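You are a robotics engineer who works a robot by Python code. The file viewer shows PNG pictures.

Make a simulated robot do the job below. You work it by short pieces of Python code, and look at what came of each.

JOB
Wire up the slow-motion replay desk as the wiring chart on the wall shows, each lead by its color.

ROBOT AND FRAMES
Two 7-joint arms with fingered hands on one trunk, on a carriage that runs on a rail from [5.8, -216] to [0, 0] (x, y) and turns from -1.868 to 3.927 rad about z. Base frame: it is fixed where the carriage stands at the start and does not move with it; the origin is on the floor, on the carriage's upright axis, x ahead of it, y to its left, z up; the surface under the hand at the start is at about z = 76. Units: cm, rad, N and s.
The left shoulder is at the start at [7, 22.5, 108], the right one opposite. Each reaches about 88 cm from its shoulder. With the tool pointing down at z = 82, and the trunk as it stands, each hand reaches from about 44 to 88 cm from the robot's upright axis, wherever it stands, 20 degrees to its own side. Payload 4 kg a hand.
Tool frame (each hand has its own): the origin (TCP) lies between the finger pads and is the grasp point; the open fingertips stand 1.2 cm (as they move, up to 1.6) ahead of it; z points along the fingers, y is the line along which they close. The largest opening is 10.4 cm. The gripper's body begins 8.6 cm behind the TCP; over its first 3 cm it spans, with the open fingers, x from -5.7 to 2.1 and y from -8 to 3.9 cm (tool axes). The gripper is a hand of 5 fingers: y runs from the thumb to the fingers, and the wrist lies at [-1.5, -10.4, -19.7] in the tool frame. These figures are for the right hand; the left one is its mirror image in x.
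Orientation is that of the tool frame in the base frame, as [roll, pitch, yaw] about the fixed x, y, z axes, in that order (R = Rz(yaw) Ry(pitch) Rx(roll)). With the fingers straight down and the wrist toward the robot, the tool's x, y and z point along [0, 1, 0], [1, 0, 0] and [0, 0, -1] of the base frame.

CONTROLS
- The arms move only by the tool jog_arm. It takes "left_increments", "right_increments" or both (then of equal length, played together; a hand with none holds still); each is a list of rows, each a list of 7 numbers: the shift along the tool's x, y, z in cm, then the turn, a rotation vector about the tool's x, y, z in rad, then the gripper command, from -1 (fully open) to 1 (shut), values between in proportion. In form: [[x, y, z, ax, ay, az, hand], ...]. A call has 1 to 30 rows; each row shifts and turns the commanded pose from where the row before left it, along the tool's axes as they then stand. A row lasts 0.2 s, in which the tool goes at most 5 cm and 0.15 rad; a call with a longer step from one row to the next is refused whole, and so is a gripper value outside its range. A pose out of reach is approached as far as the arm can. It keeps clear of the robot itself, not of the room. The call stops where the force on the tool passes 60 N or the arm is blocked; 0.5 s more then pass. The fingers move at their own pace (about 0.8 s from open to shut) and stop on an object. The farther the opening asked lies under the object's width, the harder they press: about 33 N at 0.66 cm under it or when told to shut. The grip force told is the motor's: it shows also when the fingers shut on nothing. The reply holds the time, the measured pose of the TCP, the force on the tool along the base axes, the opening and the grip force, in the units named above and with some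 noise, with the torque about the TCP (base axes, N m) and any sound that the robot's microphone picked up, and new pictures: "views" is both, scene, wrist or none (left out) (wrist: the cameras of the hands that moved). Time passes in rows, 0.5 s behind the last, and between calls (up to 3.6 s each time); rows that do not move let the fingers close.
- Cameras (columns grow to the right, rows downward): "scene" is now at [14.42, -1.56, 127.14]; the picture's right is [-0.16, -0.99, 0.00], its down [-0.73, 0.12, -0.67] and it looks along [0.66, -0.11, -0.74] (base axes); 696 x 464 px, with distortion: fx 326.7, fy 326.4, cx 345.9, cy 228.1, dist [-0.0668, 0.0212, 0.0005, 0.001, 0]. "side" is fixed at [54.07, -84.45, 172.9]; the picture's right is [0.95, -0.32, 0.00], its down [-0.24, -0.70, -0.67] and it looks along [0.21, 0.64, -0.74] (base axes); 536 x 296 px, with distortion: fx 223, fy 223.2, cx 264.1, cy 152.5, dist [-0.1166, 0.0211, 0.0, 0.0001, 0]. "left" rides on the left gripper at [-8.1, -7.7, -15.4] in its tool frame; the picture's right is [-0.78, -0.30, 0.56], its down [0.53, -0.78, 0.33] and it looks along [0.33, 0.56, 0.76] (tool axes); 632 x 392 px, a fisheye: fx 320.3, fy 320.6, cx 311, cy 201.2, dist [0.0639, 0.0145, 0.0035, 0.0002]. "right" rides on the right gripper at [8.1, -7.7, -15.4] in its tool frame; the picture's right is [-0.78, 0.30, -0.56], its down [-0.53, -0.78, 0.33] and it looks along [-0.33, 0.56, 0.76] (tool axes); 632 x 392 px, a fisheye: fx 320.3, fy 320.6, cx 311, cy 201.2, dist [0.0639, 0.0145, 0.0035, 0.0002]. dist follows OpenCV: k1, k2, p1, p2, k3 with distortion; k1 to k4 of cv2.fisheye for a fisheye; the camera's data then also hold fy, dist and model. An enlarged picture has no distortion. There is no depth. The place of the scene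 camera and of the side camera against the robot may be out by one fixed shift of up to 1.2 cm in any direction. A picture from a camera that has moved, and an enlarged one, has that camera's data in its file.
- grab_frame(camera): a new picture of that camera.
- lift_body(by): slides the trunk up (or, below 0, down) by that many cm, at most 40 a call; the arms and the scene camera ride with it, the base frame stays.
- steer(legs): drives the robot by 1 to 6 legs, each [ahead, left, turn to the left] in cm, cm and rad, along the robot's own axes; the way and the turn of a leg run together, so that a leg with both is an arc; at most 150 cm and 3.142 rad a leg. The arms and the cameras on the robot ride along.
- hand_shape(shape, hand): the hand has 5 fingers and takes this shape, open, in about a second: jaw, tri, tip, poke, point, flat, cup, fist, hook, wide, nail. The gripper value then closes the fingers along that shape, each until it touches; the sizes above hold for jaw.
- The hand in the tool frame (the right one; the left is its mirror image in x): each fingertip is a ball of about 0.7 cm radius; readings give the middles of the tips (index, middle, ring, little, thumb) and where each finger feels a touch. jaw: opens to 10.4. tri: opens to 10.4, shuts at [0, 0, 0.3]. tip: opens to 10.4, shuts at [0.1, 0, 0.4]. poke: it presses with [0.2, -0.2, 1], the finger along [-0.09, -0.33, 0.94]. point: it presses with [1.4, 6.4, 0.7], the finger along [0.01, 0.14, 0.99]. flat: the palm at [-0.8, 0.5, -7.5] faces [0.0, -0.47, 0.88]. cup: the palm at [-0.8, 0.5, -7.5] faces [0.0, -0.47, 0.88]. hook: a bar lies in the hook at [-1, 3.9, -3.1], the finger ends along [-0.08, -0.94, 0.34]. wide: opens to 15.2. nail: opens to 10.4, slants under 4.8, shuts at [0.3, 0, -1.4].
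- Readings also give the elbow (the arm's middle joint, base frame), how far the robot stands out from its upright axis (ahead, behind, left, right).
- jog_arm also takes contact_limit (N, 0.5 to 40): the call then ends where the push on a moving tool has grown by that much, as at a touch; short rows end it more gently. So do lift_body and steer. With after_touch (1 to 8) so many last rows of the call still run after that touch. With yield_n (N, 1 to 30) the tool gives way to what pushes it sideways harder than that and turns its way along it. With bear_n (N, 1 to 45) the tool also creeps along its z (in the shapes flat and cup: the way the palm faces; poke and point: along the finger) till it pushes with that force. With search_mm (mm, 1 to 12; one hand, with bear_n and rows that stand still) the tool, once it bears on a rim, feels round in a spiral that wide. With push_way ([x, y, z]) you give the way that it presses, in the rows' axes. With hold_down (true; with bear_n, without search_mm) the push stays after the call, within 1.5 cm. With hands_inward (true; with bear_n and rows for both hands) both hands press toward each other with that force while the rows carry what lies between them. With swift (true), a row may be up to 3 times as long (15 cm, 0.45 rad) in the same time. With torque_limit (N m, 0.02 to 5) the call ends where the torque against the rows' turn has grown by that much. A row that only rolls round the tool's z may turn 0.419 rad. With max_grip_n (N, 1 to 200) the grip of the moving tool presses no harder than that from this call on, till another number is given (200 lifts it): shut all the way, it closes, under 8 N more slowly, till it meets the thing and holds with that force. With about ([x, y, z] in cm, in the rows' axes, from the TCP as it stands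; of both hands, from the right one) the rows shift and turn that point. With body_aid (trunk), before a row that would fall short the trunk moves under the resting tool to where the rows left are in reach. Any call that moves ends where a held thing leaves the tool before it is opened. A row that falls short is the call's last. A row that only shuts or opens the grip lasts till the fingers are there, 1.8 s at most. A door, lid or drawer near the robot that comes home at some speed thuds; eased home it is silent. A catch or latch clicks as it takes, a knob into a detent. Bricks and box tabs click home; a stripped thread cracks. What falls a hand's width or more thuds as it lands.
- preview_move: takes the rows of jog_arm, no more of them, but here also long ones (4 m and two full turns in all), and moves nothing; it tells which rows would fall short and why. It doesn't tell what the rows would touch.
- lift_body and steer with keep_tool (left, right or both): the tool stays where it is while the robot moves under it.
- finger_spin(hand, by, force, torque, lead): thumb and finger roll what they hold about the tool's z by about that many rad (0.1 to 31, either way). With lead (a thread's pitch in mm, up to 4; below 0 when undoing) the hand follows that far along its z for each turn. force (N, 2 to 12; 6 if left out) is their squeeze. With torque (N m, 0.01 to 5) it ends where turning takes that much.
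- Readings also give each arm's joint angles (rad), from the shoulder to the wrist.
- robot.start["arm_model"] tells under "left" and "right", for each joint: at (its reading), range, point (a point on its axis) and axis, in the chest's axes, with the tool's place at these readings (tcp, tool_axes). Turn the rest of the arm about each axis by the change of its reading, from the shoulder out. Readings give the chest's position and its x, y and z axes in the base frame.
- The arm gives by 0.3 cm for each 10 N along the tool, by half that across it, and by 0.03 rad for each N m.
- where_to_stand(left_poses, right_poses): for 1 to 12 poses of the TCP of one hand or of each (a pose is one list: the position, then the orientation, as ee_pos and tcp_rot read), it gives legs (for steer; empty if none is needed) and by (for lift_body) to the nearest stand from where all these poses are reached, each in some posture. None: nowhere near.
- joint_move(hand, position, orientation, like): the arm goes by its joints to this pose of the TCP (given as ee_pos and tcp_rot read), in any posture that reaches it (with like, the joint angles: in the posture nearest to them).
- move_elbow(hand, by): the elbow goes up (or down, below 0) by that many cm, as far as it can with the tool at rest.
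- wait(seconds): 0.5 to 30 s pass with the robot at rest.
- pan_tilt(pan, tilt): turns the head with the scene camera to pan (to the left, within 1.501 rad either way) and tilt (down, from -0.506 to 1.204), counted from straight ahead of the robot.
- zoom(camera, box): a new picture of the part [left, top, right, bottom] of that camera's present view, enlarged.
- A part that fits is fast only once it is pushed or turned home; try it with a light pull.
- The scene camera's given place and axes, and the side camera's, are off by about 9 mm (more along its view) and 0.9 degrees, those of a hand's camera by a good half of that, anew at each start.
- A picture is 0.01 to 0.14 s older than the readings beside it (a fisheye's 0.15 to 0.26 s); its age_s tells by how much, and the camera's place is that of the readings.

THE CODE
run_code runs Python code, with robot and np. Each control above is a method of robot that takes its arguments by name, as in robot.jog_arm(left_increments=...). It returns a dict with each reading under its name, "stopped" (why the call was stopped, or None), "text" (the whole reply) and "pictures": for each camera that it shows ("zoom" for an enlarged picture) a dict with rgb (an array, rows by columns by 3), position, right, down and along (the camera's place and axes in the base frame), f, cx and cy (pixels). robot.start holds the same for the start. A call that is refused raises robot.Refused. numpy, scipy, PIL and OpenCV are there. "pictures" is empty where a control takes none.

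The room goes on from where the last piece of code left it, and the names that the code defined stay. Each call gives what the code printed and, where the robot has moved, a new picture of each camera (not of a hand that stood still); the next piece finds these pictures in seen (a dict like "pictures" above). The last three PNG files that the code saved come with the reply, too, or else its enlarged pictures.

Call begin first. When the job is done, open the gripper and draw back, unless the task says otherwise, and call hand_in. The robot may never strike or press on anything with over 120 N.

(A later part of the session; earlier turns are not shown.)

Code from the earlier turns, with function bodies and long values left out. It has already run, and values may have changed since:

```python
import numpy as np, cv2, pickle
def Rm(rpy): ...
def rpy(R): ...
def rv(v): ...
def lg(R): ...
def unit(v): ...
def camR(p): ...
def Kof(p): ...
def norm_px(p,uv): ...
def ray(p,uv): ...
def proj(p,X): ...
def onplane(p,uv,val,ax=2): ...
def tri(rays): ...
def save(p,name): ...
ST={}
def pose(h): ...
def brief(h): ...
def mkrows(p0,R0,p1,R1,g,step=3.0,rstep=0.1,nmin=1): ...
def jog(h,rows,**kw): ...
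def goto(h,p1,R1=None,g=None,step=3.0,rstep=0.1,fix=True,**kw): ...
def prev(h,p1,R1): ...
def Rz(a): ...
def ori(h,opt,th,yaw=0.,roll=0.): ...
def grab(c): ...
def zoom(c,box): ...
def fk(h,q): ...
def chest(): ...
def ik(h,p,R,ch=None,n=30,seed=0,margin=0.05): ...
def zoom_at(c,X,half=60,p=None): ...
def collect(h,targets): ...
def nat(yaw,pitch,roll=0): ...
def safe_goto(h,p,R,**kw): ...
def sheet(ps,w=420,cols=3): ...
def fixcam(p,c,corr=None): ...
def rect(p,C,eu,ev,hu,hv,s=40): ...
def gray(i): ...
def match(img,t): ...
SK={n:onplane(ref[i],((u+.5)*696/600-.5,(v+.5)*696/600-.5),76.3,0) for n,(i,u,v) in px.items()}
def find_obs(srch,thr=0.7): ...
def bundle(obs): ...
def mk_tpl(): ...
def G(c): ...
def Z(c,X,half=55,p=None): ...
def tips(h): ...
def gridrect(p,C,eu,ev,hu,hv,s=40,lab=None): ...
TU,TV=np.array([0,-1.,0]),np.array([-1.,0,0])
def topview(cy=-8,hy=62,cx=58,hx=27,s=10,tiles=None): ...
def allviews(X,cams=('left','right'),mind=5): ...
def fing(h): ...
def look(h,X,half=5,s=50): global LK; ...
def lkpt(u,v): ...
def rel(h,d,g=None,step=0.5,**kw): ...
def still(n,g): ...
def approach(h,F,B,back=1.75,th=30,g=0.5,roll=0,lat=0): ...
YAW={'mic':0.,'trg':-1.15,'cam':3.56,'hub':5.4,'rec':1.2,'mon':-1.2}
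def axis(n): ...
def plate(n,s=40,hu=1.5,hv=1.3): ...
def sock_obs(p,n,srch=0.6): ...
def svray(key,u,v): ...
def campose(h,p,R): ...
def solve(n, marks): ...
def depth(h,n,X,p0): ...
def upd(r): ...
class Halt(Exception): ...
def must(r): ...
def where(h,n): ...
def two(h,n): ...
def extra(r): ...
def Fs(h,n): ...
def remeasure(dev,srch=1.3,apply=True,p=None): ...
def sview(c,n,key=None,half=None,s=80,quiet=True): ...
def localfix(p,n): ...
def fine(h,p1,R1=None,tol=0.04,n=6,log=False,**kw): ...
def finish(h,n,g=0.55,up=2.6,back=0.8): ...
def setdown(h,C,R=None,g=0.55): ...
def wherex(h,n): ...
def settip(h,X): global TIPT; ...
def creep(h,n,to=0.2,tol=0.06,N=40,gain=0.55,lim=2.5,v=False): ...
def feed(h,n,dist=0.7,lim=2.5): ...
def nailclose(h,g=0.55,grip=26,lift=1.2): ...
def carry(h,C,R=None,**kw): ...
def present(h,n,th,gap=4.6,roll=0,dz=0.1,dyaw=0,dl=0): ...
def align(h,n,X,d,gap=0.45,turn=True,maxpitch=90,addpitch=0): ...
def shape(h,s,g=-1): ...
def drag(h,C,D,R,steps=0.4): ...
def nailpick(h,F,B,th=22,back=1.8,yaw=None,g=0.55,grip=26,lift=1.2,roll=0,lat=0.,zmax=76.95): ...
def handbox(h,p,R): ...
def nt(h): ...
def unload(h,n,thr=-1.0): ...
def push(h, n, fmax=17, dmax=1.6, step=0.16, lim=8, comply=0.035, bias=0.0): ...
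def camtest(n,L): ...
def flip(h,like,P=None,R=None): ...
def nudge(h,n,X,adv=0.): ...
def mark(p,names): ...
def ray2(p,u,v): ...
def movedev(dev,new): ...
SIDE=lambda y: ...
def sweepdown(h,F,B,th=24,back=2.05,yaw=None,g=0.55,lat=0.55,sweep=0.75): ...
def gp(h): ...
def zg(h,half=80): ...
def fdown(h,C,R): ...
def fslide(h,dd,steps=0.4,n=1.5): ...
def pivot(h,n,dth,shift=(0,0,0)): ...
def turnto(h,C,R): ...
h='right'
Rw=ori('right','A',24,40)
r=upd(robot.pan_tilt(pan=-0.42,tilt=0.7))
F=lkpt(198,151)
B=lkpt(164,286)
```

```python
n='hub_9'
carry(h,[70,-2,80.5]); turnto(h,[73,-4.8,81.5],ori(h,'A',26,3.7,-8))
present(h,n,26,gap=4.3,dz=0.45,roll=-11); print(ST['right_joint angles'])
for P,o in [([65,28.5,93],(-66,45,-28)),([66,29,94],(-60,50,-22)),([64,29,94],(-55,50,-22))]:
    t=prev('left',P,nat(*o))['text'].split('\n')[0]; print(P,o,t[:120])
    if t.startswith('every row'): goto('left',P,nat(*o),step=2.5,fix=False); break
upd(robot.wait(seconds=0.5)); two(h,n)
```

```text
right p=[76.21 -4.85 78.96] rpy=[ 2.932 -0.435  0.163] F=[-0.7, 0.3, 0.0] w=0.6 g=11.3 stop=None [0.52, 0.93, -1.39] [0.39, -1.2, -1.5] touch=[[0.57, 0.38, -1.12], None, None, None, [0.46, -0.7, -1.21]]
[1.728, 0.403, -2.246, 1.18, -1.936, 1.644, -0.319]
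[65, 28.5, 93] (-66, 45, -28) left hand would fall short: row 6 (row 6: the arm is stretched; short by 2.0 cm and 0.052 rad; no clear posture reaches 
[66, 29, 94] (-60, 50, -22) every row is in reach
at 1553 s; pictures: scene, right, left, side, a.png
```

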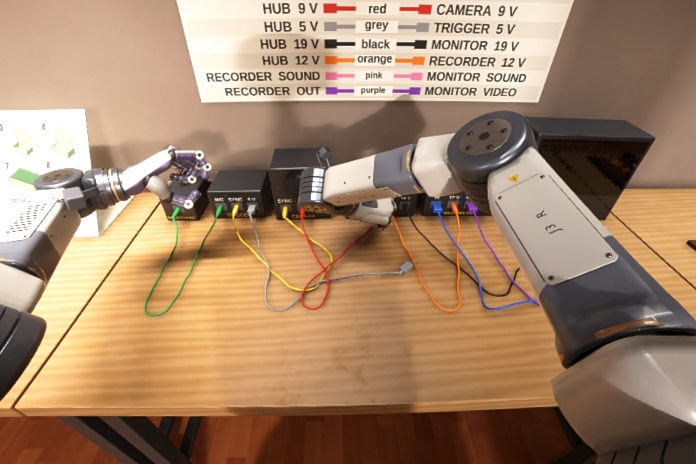

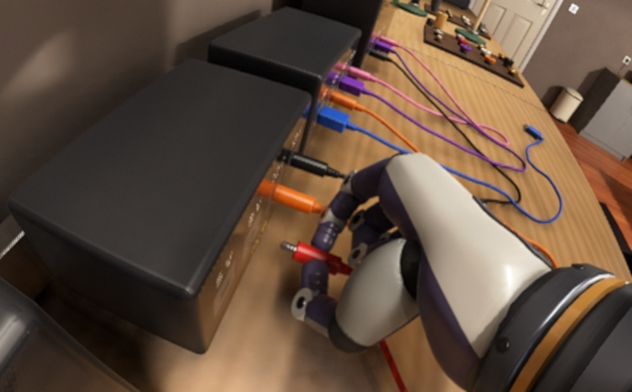

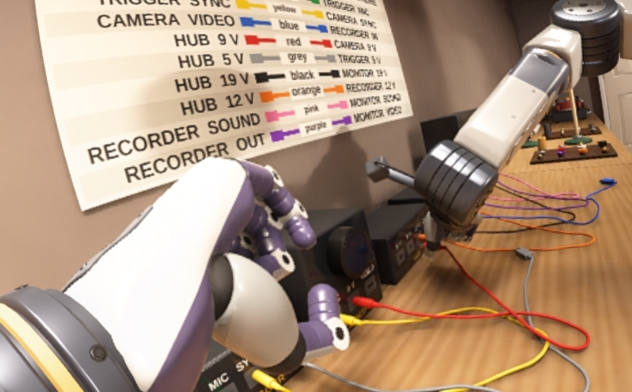

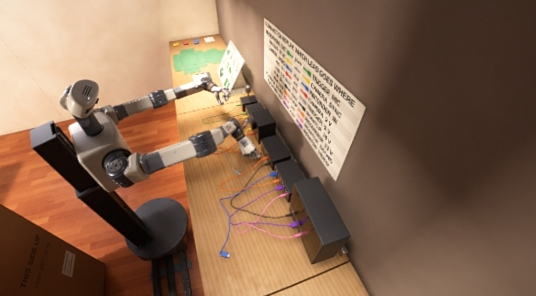

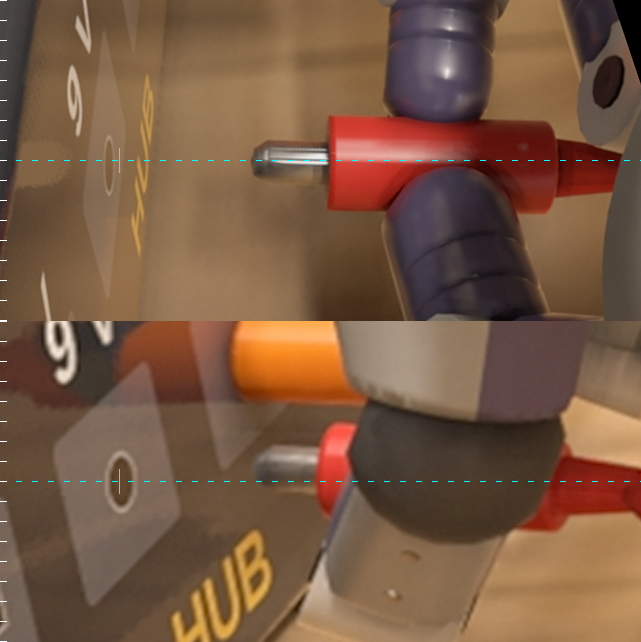

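```python
X,d=solve(n,{'right':((109,165),(251,162),(556,167)),'left':((121,161),(254,146),(637,166))})
align(h,n,X,d,gap=0.55); upd(robot.wait(seconds=0.5)); two(h,n)
```

```text
tip along -1.79 left 0.15 up 0.28 | yaw 1.9 pitch 4.2 res [0.01 0.01]
[-0.41 -0.02 -0.02] right p=[77.36 -4.92 78.8 ] rpy=[ 2.943 -0.365  0.126] F=[-0.1, -0.2, -0.2] w=0.57 g=11.6 stop=None
at 1554 s; pictures: scene, right, side, a.png
```

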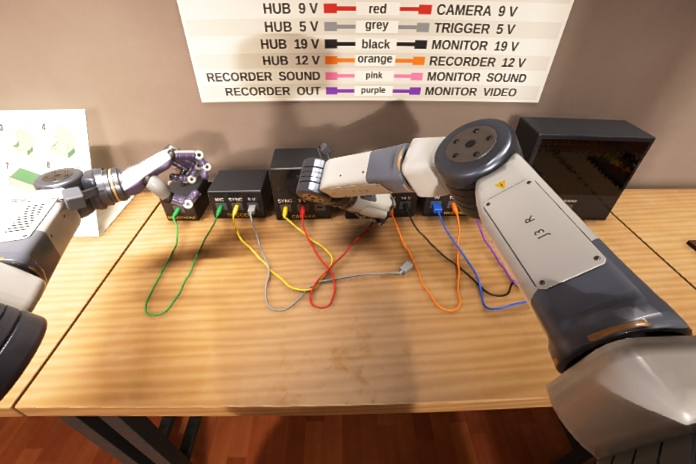

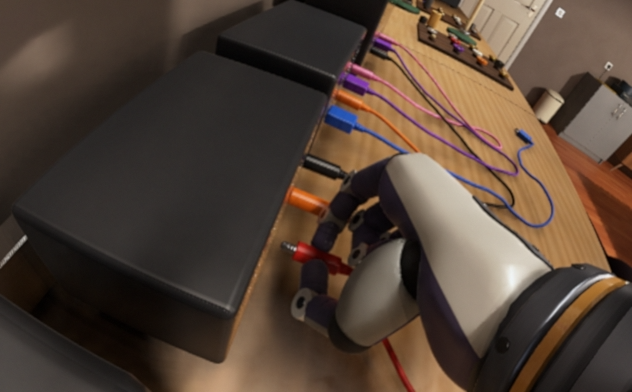

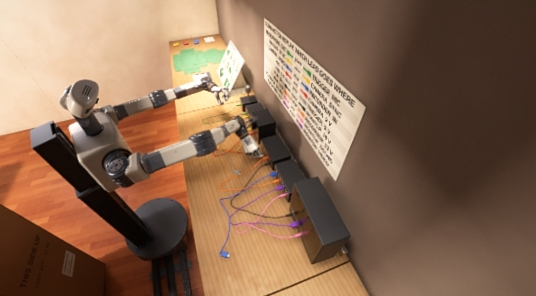

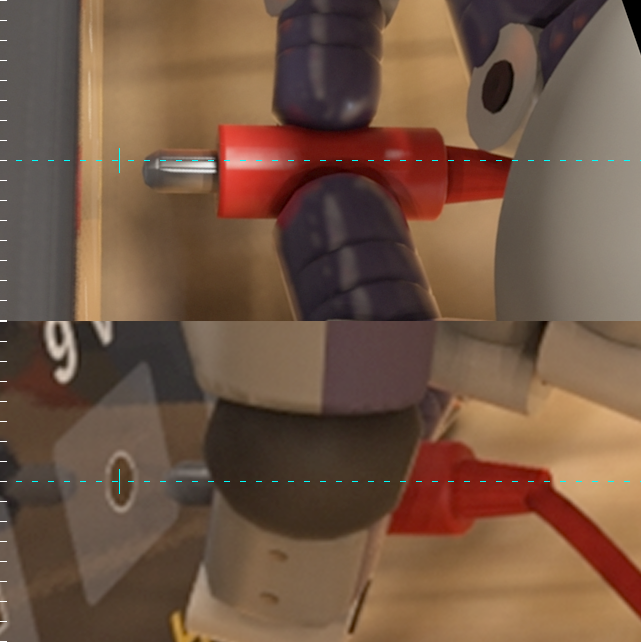

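```python
a,l=axis(n); X,d=solve(n,{'right':((93,169),(142,171),(445,174)),'left':((121,161),(167,163),(548,168))})
nudge(h,n,X,0.25); feed(h,n,0.75); upd(robot.wait(seconds=0.5)); two(h,n)
```

```text
tip along -0.60 left 0.02 up -0.02 | yaw -0.2 pitch 0.8 res [0.01 0.01]
feed [ 0.12 -0.06  0.14] [ 0.7  0.3 -1.2] 0.47 19.4 stopped in row 11 (right hand): the force on the tool changed by as much as was asked; the
at 1559 s; pictures: scene, right, side, a.png
```

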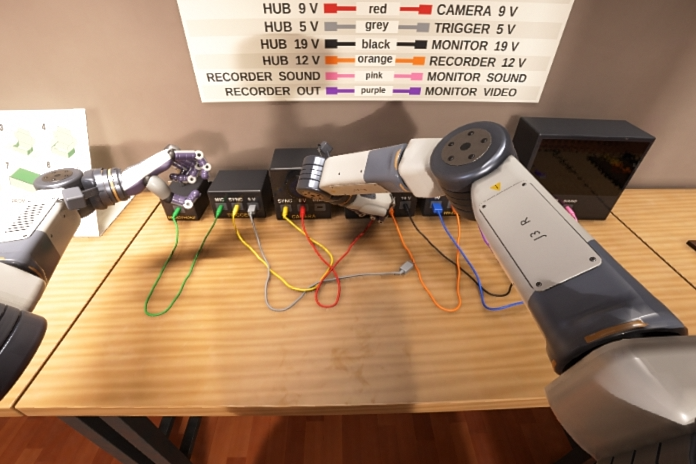

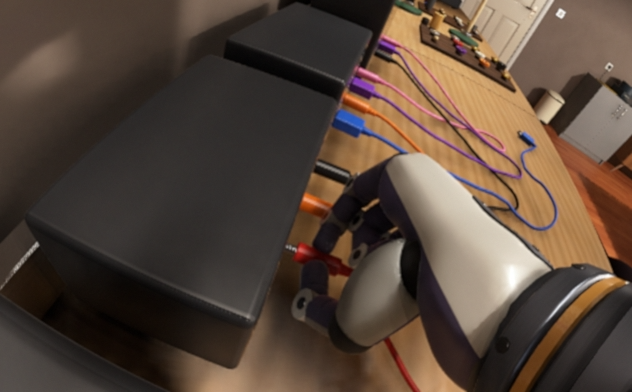

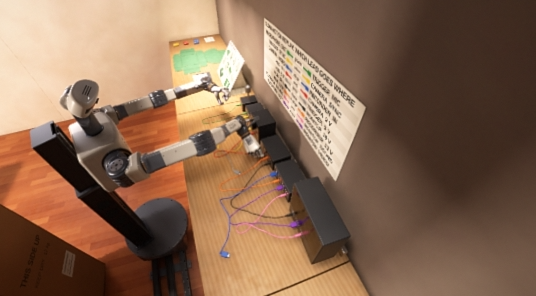

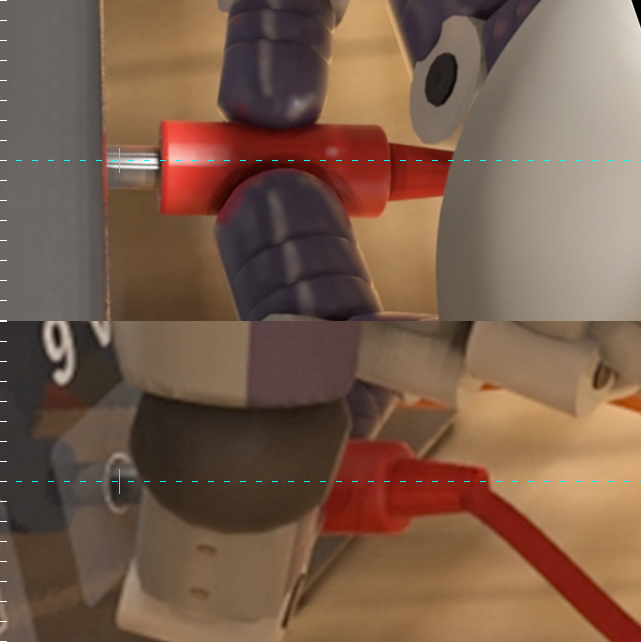

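```python
ok=push(h,n,fmax=17,dmax=1.6); print(ok,fing(h)); upd(robot.wait(seconds=0.5)); two(h,n)
```

```text
[ 0.3   0.04 -0.02] [-0.2  1.4  0.2] 0.49 11.7 0.42 
   [ 0.43 -0.    0.08] [-0.5 -0.3  0.3] 0.48 11.7 0.42 
   [0.51 0.08 0.03] [-0.8  1.6 -0.9] 0.49 26.2 0.27 
   [0.53 0.08 0.02] [-5.4  0.4 -1.1] 0.49 26.3 0.27 
   [ 0.68 -0.01 -0.  ] [-8.5 -0.7 -1.1] 0.49 26.0 0.27 
   [0.61 0.14 0.09] [-11.4   0.   -0.3] 0.49 25.6 0.27 
   [0.99 0.03 0.06] [-8.6  0.4 -0.1] 0.48 26.3 0.27 
   [ 1.11 -0.03  0.03] [-9.5  1.2 -0.1] 0.5 26.3 0.27 heard: snap
True [0.39, 0.96, -1.24] [0.27, -1.18, -1.55] touch=[[0.28, 0.42, -0.92], None, None, None, [0.28, -0.7, -1.16]]
at 1572 s; pictures: scene, right, side, a.png
```

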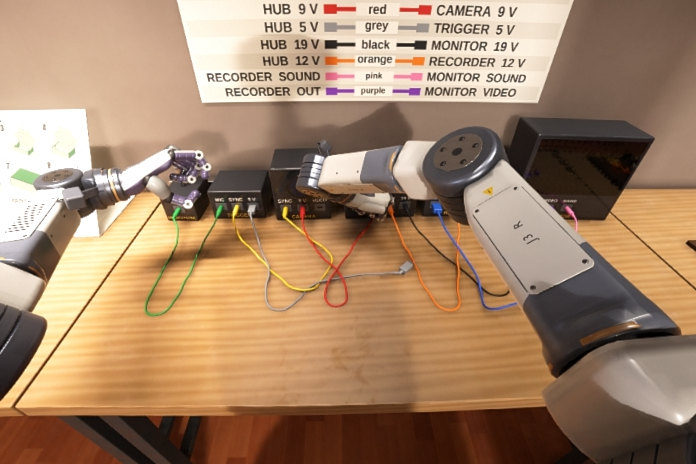

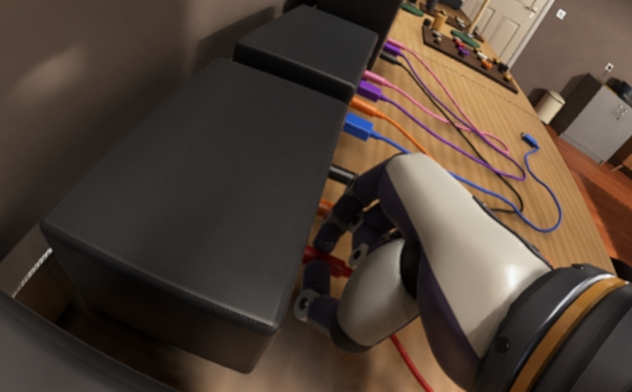

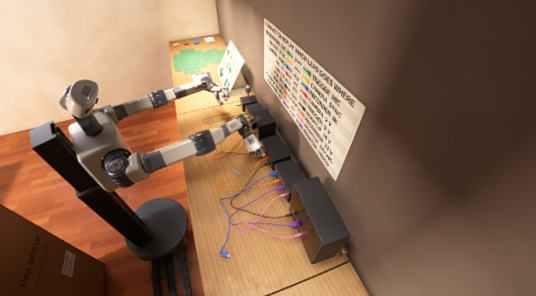

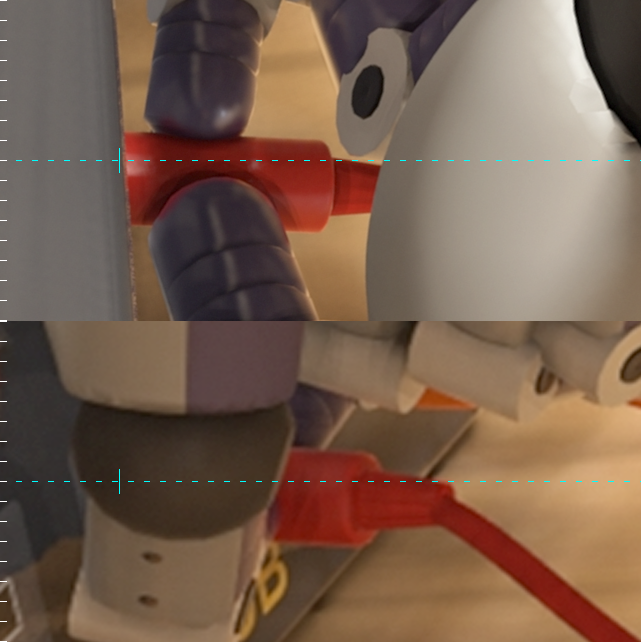

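```python
finish(h,n,g=0.6,back=1.5,up=3.0)
must(rel(h,[-7,0,5],step=1.2))
print(safe_goto(h,[58,-20,92],ori(h,'A',26,-5),step=2.5,fix=False))
shape(h,'tip',0.52)
remeasure('hub',apply=False)
save(Z('scene',[60,3,76],75)['rgb'],'b.png')
print(safe_goto(h,[59.5,-8.5,84],ori(h,'A',28,-25),g=0.52,step=2,fix=False)); upd(robot.wait(seconds=0.5))
save(look(h,[62.5,-10.5,77.0],5,50),'a.png'); print(ST['right_joint angles'])
for yw in (-30,-40,-50): print(yw,prev(h,[62.3,-10.3,77.2],ori(h,'A',30,yw))['text'].split('\n')[0][:150])
```

```text
pull test [1.06 0.04 0.09] [2.7 0.2 1.4] 
right p=[79.05 -4.81 78.92] rpy=[ 2.944 -0.366  0.125] F=[0.4, -0.3, 0.3] w=2.11 g=0.1 stop=None
True
hub 1 shift [ 0.05 -0.05] turn 0.0
True
[1.939, 0.599, -2.19, 1.742, -1.522, 1.901, 0.456]
-30 every row is in reach
-40 every row is in reach
-50 every row is in reach
at 1591 s; pictures: scene, right, side, b.png, a.png
```

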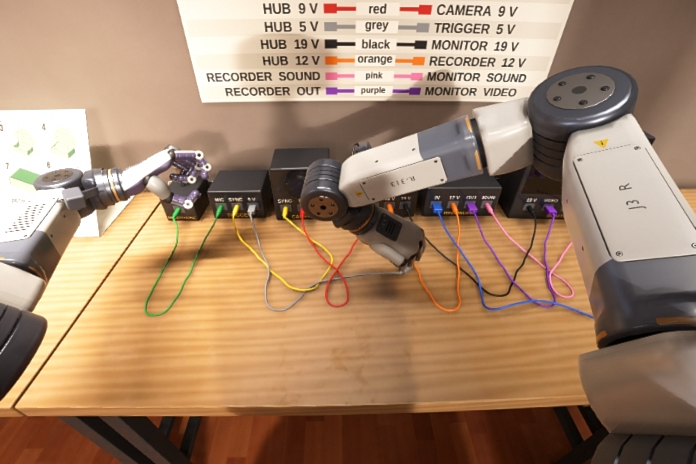

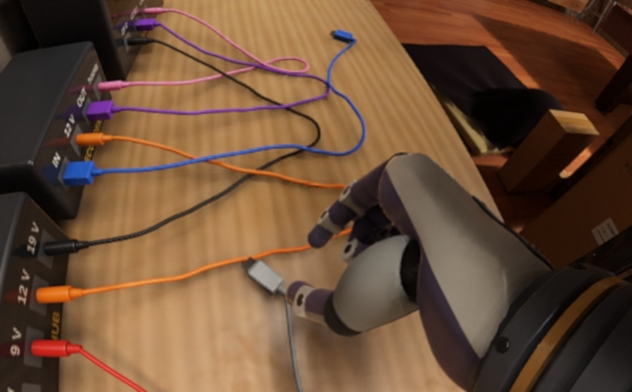

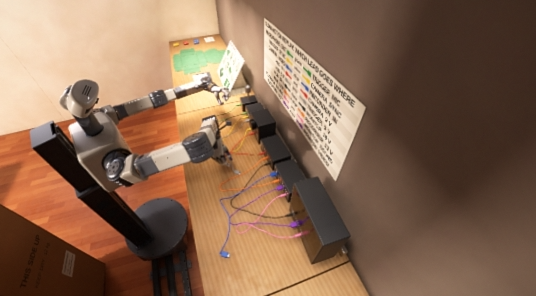

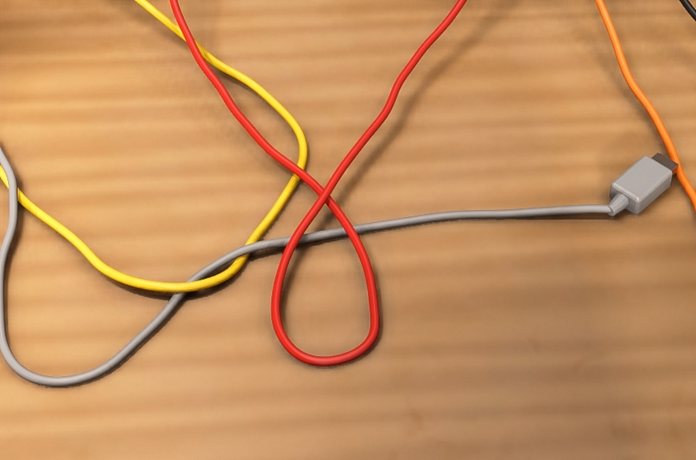

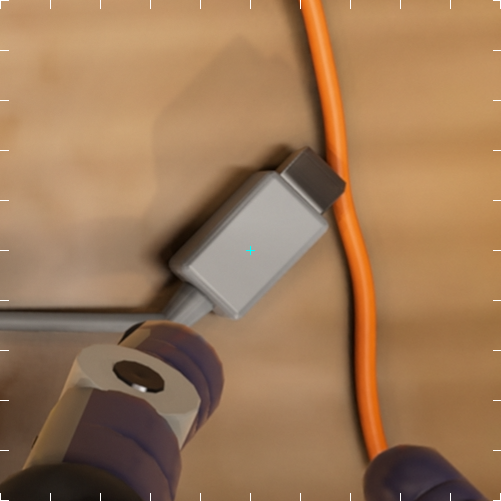

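```python
F=lkpt(301,196); B=lkpt(208,295); print(F,B)
C=nailpick(h,F,B,th=30,back=1.75,g=0.54,lat=0.1,zmax=77.1); upd(robot.wait(seconds=0.5)); zg(h,90)
```

```text
[ 63.58 -11.52  77.  ] [61.6  -9.66 77.  ]
yaw -43.2 down [76.857 77.042] [None, None, None, None, [-0.45, -2.18, 1.25]]
0.96 [0.14, 1.13, 0.39] [0.12, -1.51, 0.3] touch=[[0.09, 0.84, 0.57], None, None, None, [0.0, -1.15, 0.54]]
right p=[ 62.16 -10.06  78.33] rpy=[ 3.138 -0.525 -0.747] F=[0.0, -0.4, 0.8] w=1.08 g=11.9 stop=None [0.1, 1.02, 0.43] [0.12, -1.51, 0.3] touch=[[0.1, 0.69, 0.39], None, None, None, [0.08, -0.99, 0.26]]
at 1601 s; pictures: scene, right, side, a.png
```

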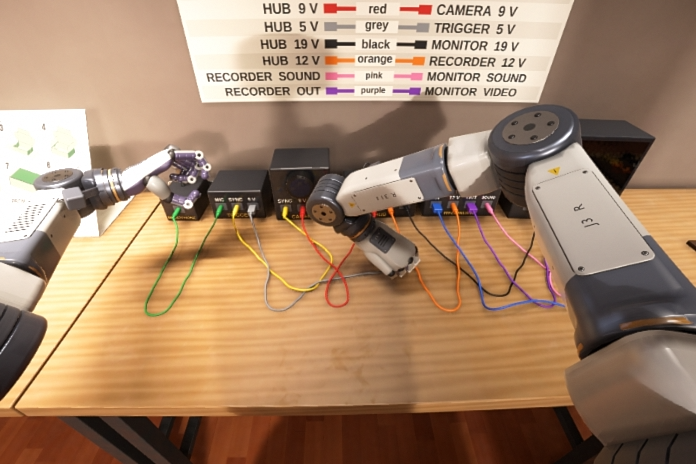

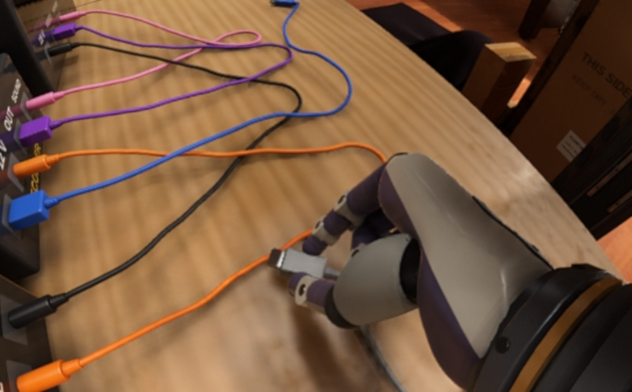

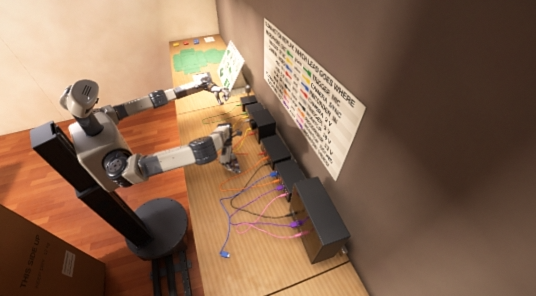

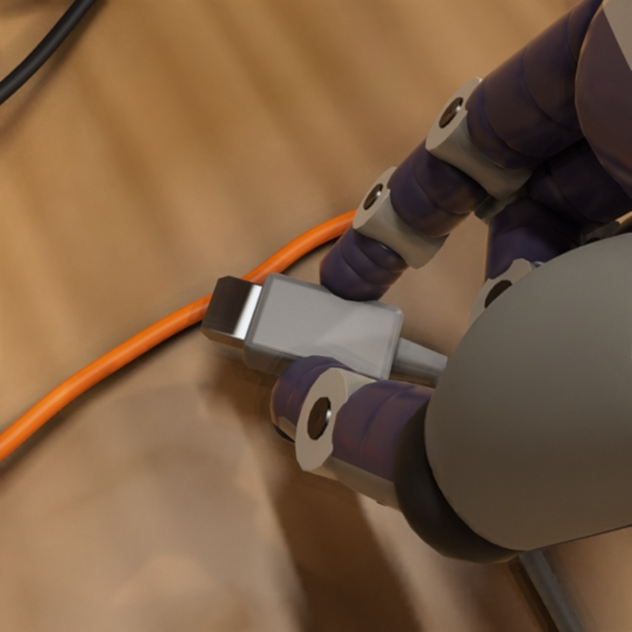

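```python
n='hub_5'
carry(h,[62,-9,81.5]); turnto(h,[66,-3,82.5],ori(h,'A',30,-12)); turnto(h,[72,-1,82.5],ori(h,'A',29,3.7)); print(brief(h),fing(h))
present(h,n,29,gap=4.5,dz=0.35)
upd(robot.wait(seconds=0.5)); two(h,n)
```

```text
right p=[72.05 -1.19 82.82] rpy=[ 3.14  -0.509  0.073] F=[0.6, -0.7, 0.4] w=1.11 g=11.9 stop=None [0.07, 1.2, 0.36] [0.08, -1.53, 0.29] touch=[[0.1, 0.75, 0.39], None, None, None, [0.14, -1.01, 0.35]]
right p=[75.2  -0.71 80.6 ] rpy=[-3.139 -0.509  0.06 ] F=[0.2, 0.8, -0.7] w=1.11 g=11.2 stop=None [0.07, 1.2, 0.36] [0.08, -1.53, 0.29] touch=[[0.14, 0.74, 0.42], None, None, None, [0.06, -1.04, 0.23]]
at 1609 s; pictures: scene, right, side, a.png
```

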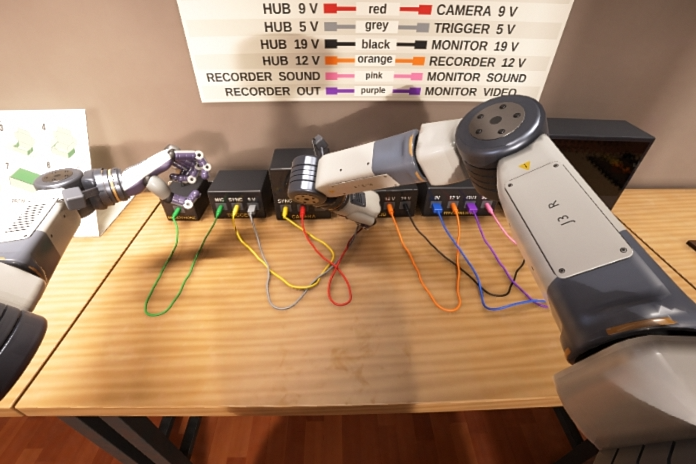

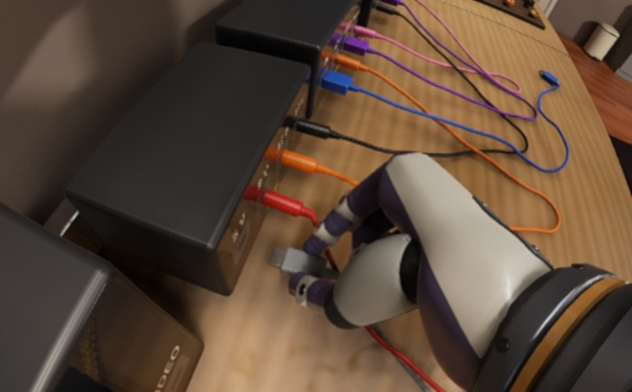

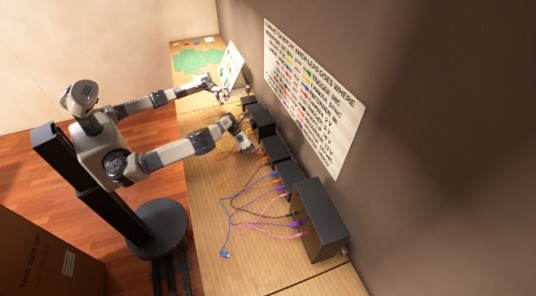

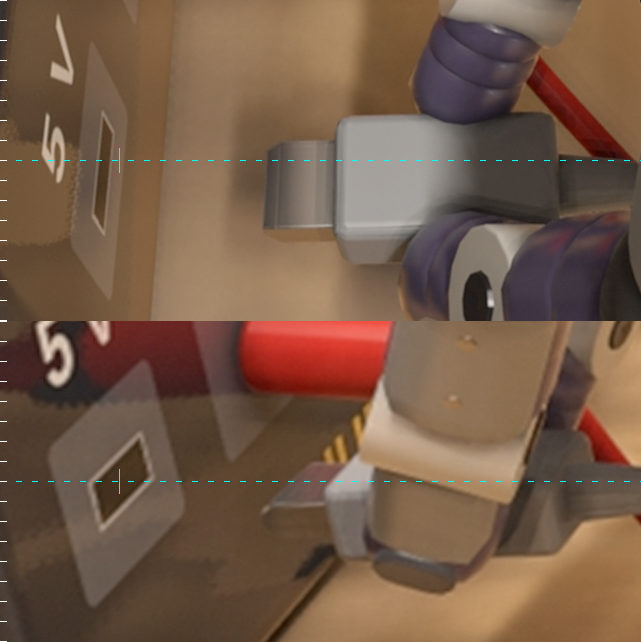

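```python
X,d=solve(n,{'right':((104,173),(266,193),(630,184)),'left':((121,160),(285,176),(637,168))})
align(h,n,X,d,gap=0.6); upd(robot.wait(seconds=0.5)); two(h,n)
```

```text
tip along -2.05 left 0.23 up -0.11 | yaw 1.0 pitch -0.9 res [0.05 0.05]
[-0.68  0.11 -0.16] right p=[76.56 -0.69 80.51] rpy=[-3.134 -0.524  0.037] F=[-0.4, 0.0, 0.0] w=1.11 g=11.9 stop=None
at 1610 s; pictures: scene, right, side, a.png
```

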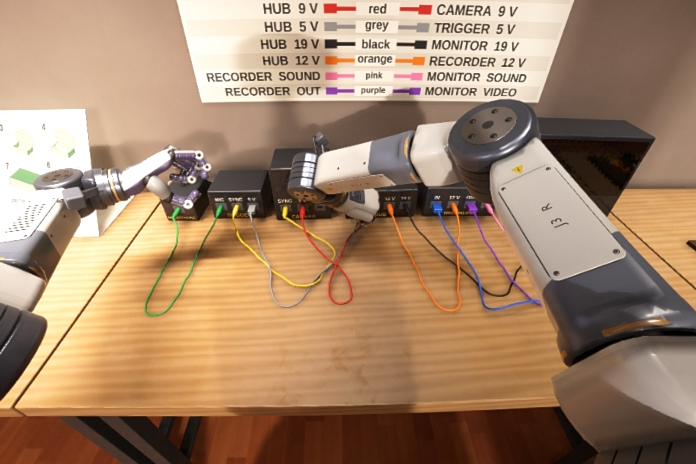

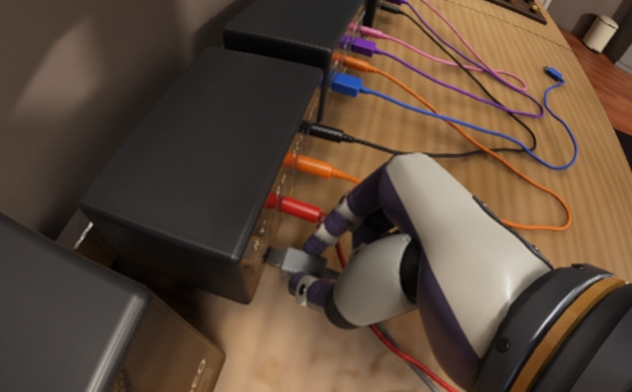

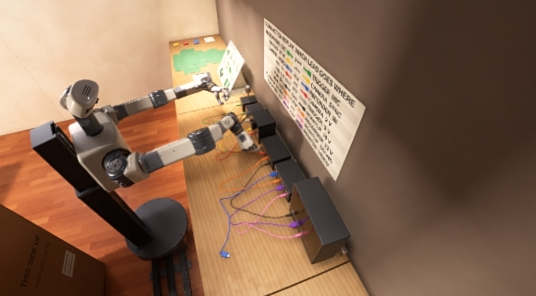

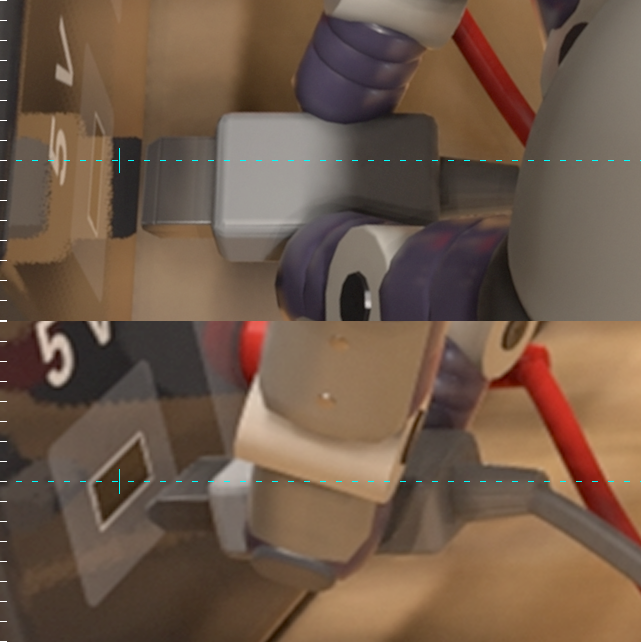

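```python
X,d=solve(n,{'right':((96,175),(145,188),(518,186)),'left':((121,160),(172,171),(545,170))})
nudge(h,n,X,0.3); two(h,n)
```

```text
tip along -0.63 left 0.14 up -0.08 | yaw 0.2 pitch -0.1 res [0.03 0.03]
at 1611 s; pictures: scene, side, a.png
```

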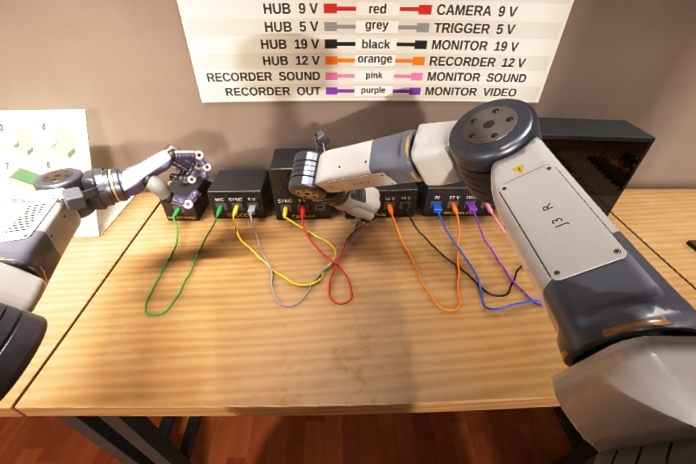

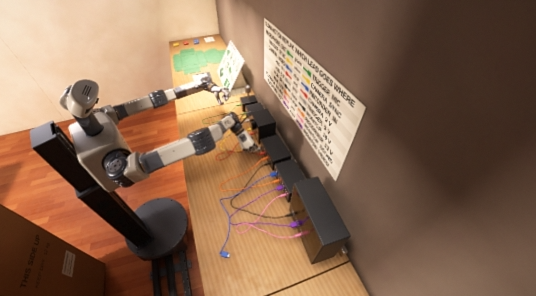

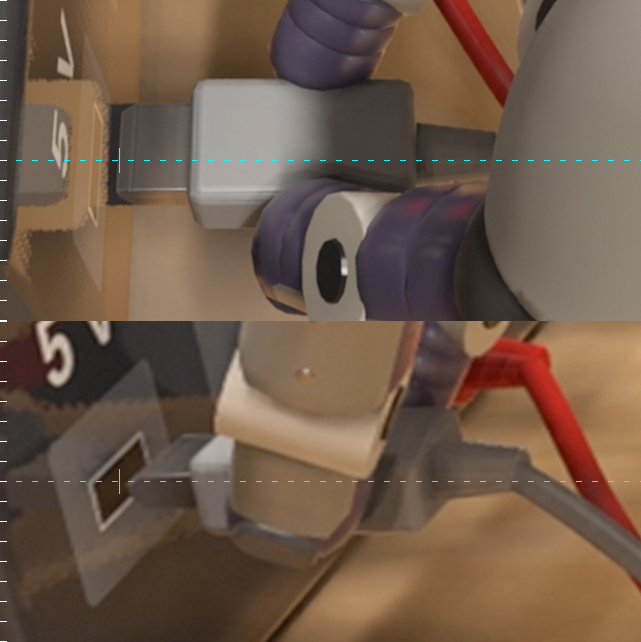

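```python
X,d=solve(n,{'right':((95,165),(119,156),(494,154)),'left':((121,160),(153,149),(528,147))})
a,l=axis(n); e=X-SK[n]; settip(h,X); rel(h,-0.7*(e-a*(e@a))); upd(robot.wait(seconds=0.5)); im1=two(h,n)
feed(h,n,0.75); upd(robot.wait(seconds=0.5)); im2=two(h,n); save(im1,'b.png'); save(im2,'a.png')
```

```text
tip along -0.33 left -0.07 up 0.12 | yaw 0.2 pitch -0.2 res [0.04 0.04]
feed [ 0.   -0.07  0.06] [-1.5 -0.4 -0.6] 0.98 15.4 stopped in row 10 (right hand): the force on the tool changed by as much as was asked; the
at 1615 s; pictures: scene, right, side, b.png, a.png
```

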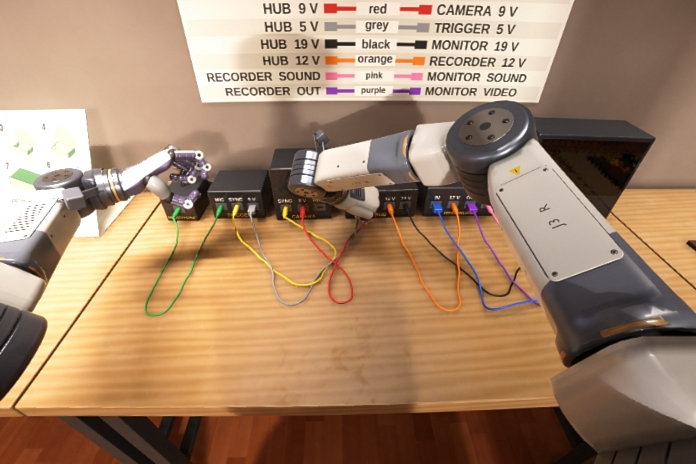

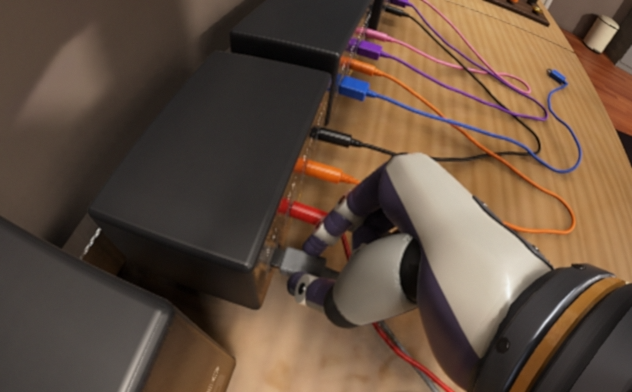

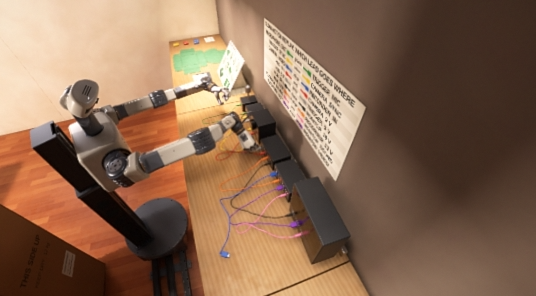

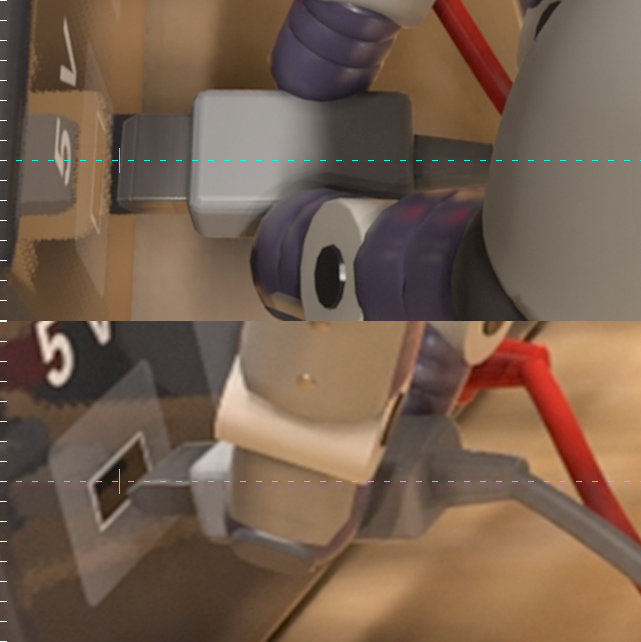

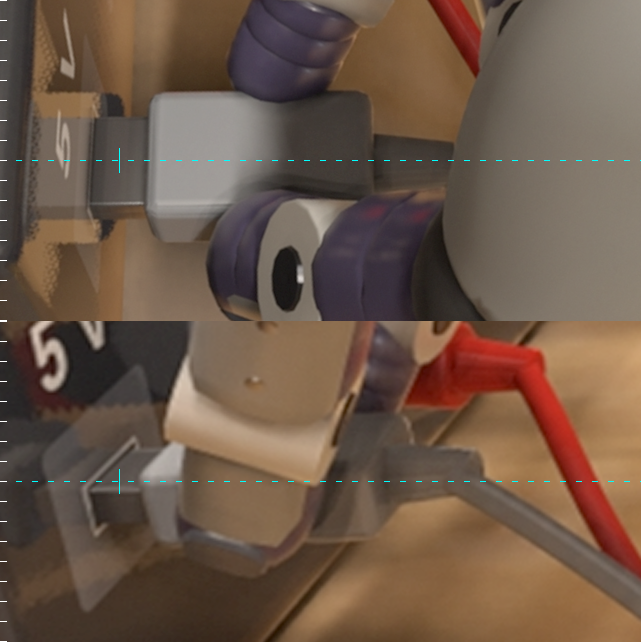

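```python
jog(h,still(3,1.0),max_grip_n=32); rel(h,[0,0,-0.07],step=0.07); settip(h,SK[n]+a*0.2)
ok=push(h,n,fmax=17,dmax=1.5,bias=0.15); print(ok); upd(robot.wait(seconds=0.5)); two(h,n)
```

```text
[0.2  0.03 0.02] [-3.3  1.6  0.8] 0.89 32.0 0.2 
   [0.23 0.06 0.01] [-4.9  1.1  1.3] 0.88 31.5 0.2 
   [0.26 0.19 0.07] [-7.9 -1.3  1.5] 0.89 32.0 0.05 
   [ 0.5  -0.06  0.08] [-8.6 -0.1  0.9] 0.89 32.5 0.02 
   [ 0.73 -0.03 -0.06] [-10.5  -0.5   1.9] 0.9 32.1 0.01 
   [0.79 0.09 0.13] [-10.7  -0.6   0.8] 0.9 31.7 0.01 
   [0.93 0.11 0.16] [-11.6   0.8   2.3] 0.9 31.6 0.01 
   [1.14 0.24 0.27] [-11.1   1.2  -0.3] 0.91 31.8 0.04 
   [1.25 0.15 0.11] [-10.2   0.8   1. ] 0.91 31.8 0.04 
   [1.29 0.34 0.12] [-13.1  -0.4   2.1] 0.91 31.3 0.04 
   [1.36 0.25 0.22] [-15.3  -1.8   1.1] 0.95 32.0 0.03 
   [1.73 0.37 0.25] [-13.8   0.2   0.1] 0.95 31.8 -0.25 
False
at 1635 s; pictures: scene, right, side, a.png
```

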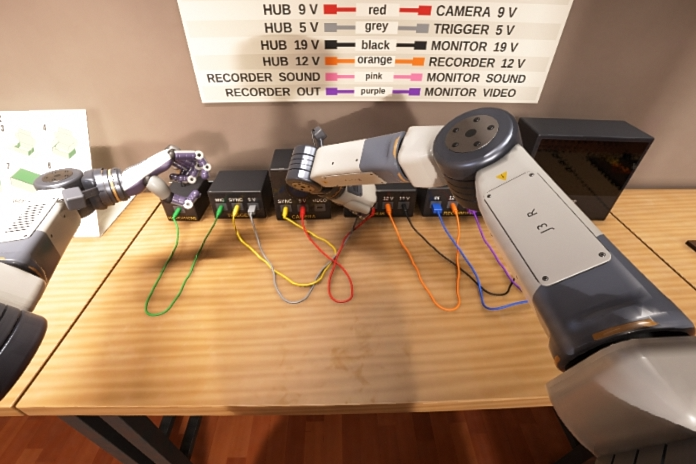

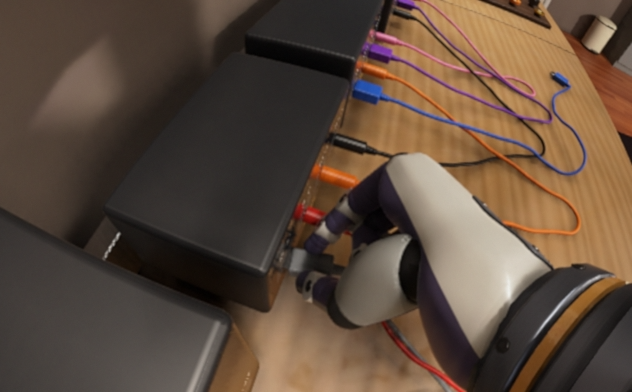

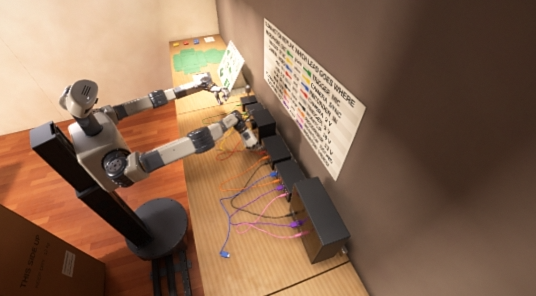

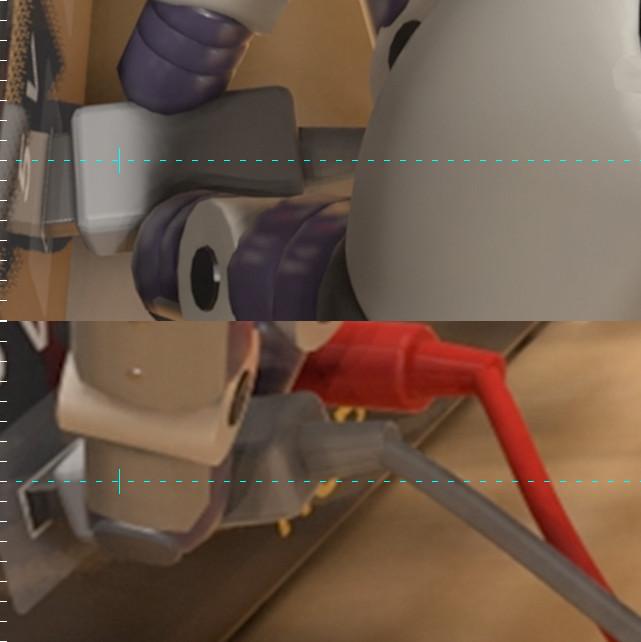

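```python
unload(h,n); upd(robot.wait(seconds=0.5))
X=np.array([80,-6,84.0]); a_=Z(h,X,130); save(gridrect(a_,X,TU,TV,9,6,35),'b.png')
two(h,n)
```

```text
unloaded [1.24 0.47 0.11] [ 2.2 -0.2 -1.2] [0.08, 1.27, 0.48] [0.11, -1.18, 0.23] touch=[[0.04, 0.91, 0.47], None, None, None, [0.11, -0.76, 0.2]]
at 1644 s; pictures: scene, right, side, b.png, a.png
```

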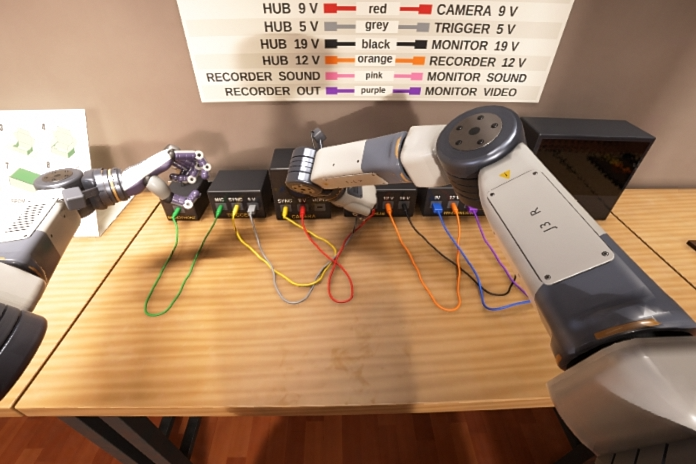

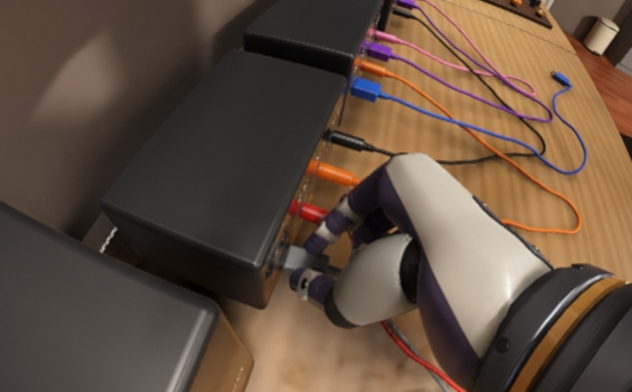

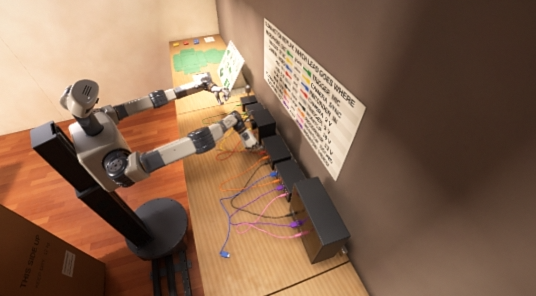

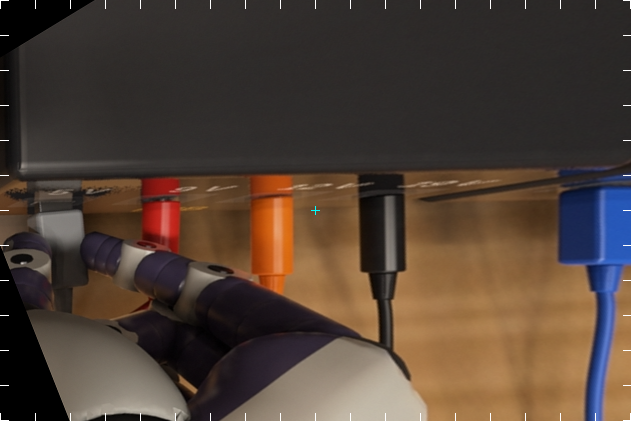

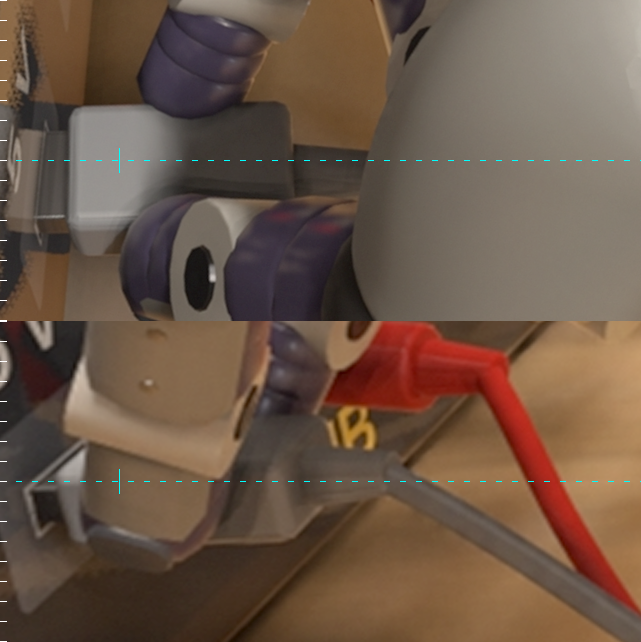

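```python
a,l=axis(n); SK[n]=SK[n]+a*0.68+l*0.12; YAW['hub']=1.1; a,l=axis(n)
p,R=pose(h); Gp=gp(h); R1=ori(h,'A',30,1.1); C=Gp+[0,0,-0.13]-l*0.03
must(jog(h,mkrows(p,R,C-R1@nt(h),R1,1.0,0.07,0.02),contact_limit=5)); upd(robot.wait(seconds=0.5)); settip(h,SK[n]+a*0.5)
print(Fs(h,n)); im1=two(h,n)
ok=push(h,n,fmax=9,dmax=1.3,comply=0.0); print(ok); upd(robot.wait(seconds=0.5)); im2=two(h,n); save(im1,'b.png'); save(im2,'a.png')
```

```text
[ 2.6  1.2 -1.4]
   [ 0.66 -0.07  0.13] [-2.   2.4 -0.3] 0.97 32.0 0.08 
   [ 0.69 -0.08  0.16] [-3.9  2.9 -1.1] 0.97 31.6 0.08 
   [0.69 0.06 0.18] [-7.2  1.3  0.3] 0.97 32.4 -0.02 
   [ 0.7  -0.1   0.21] [-11.4  -0.9   0.4] 0.97 31.9 -0.16 
False
at 1652 s; pictures: scene, side, b.png, a.png
```

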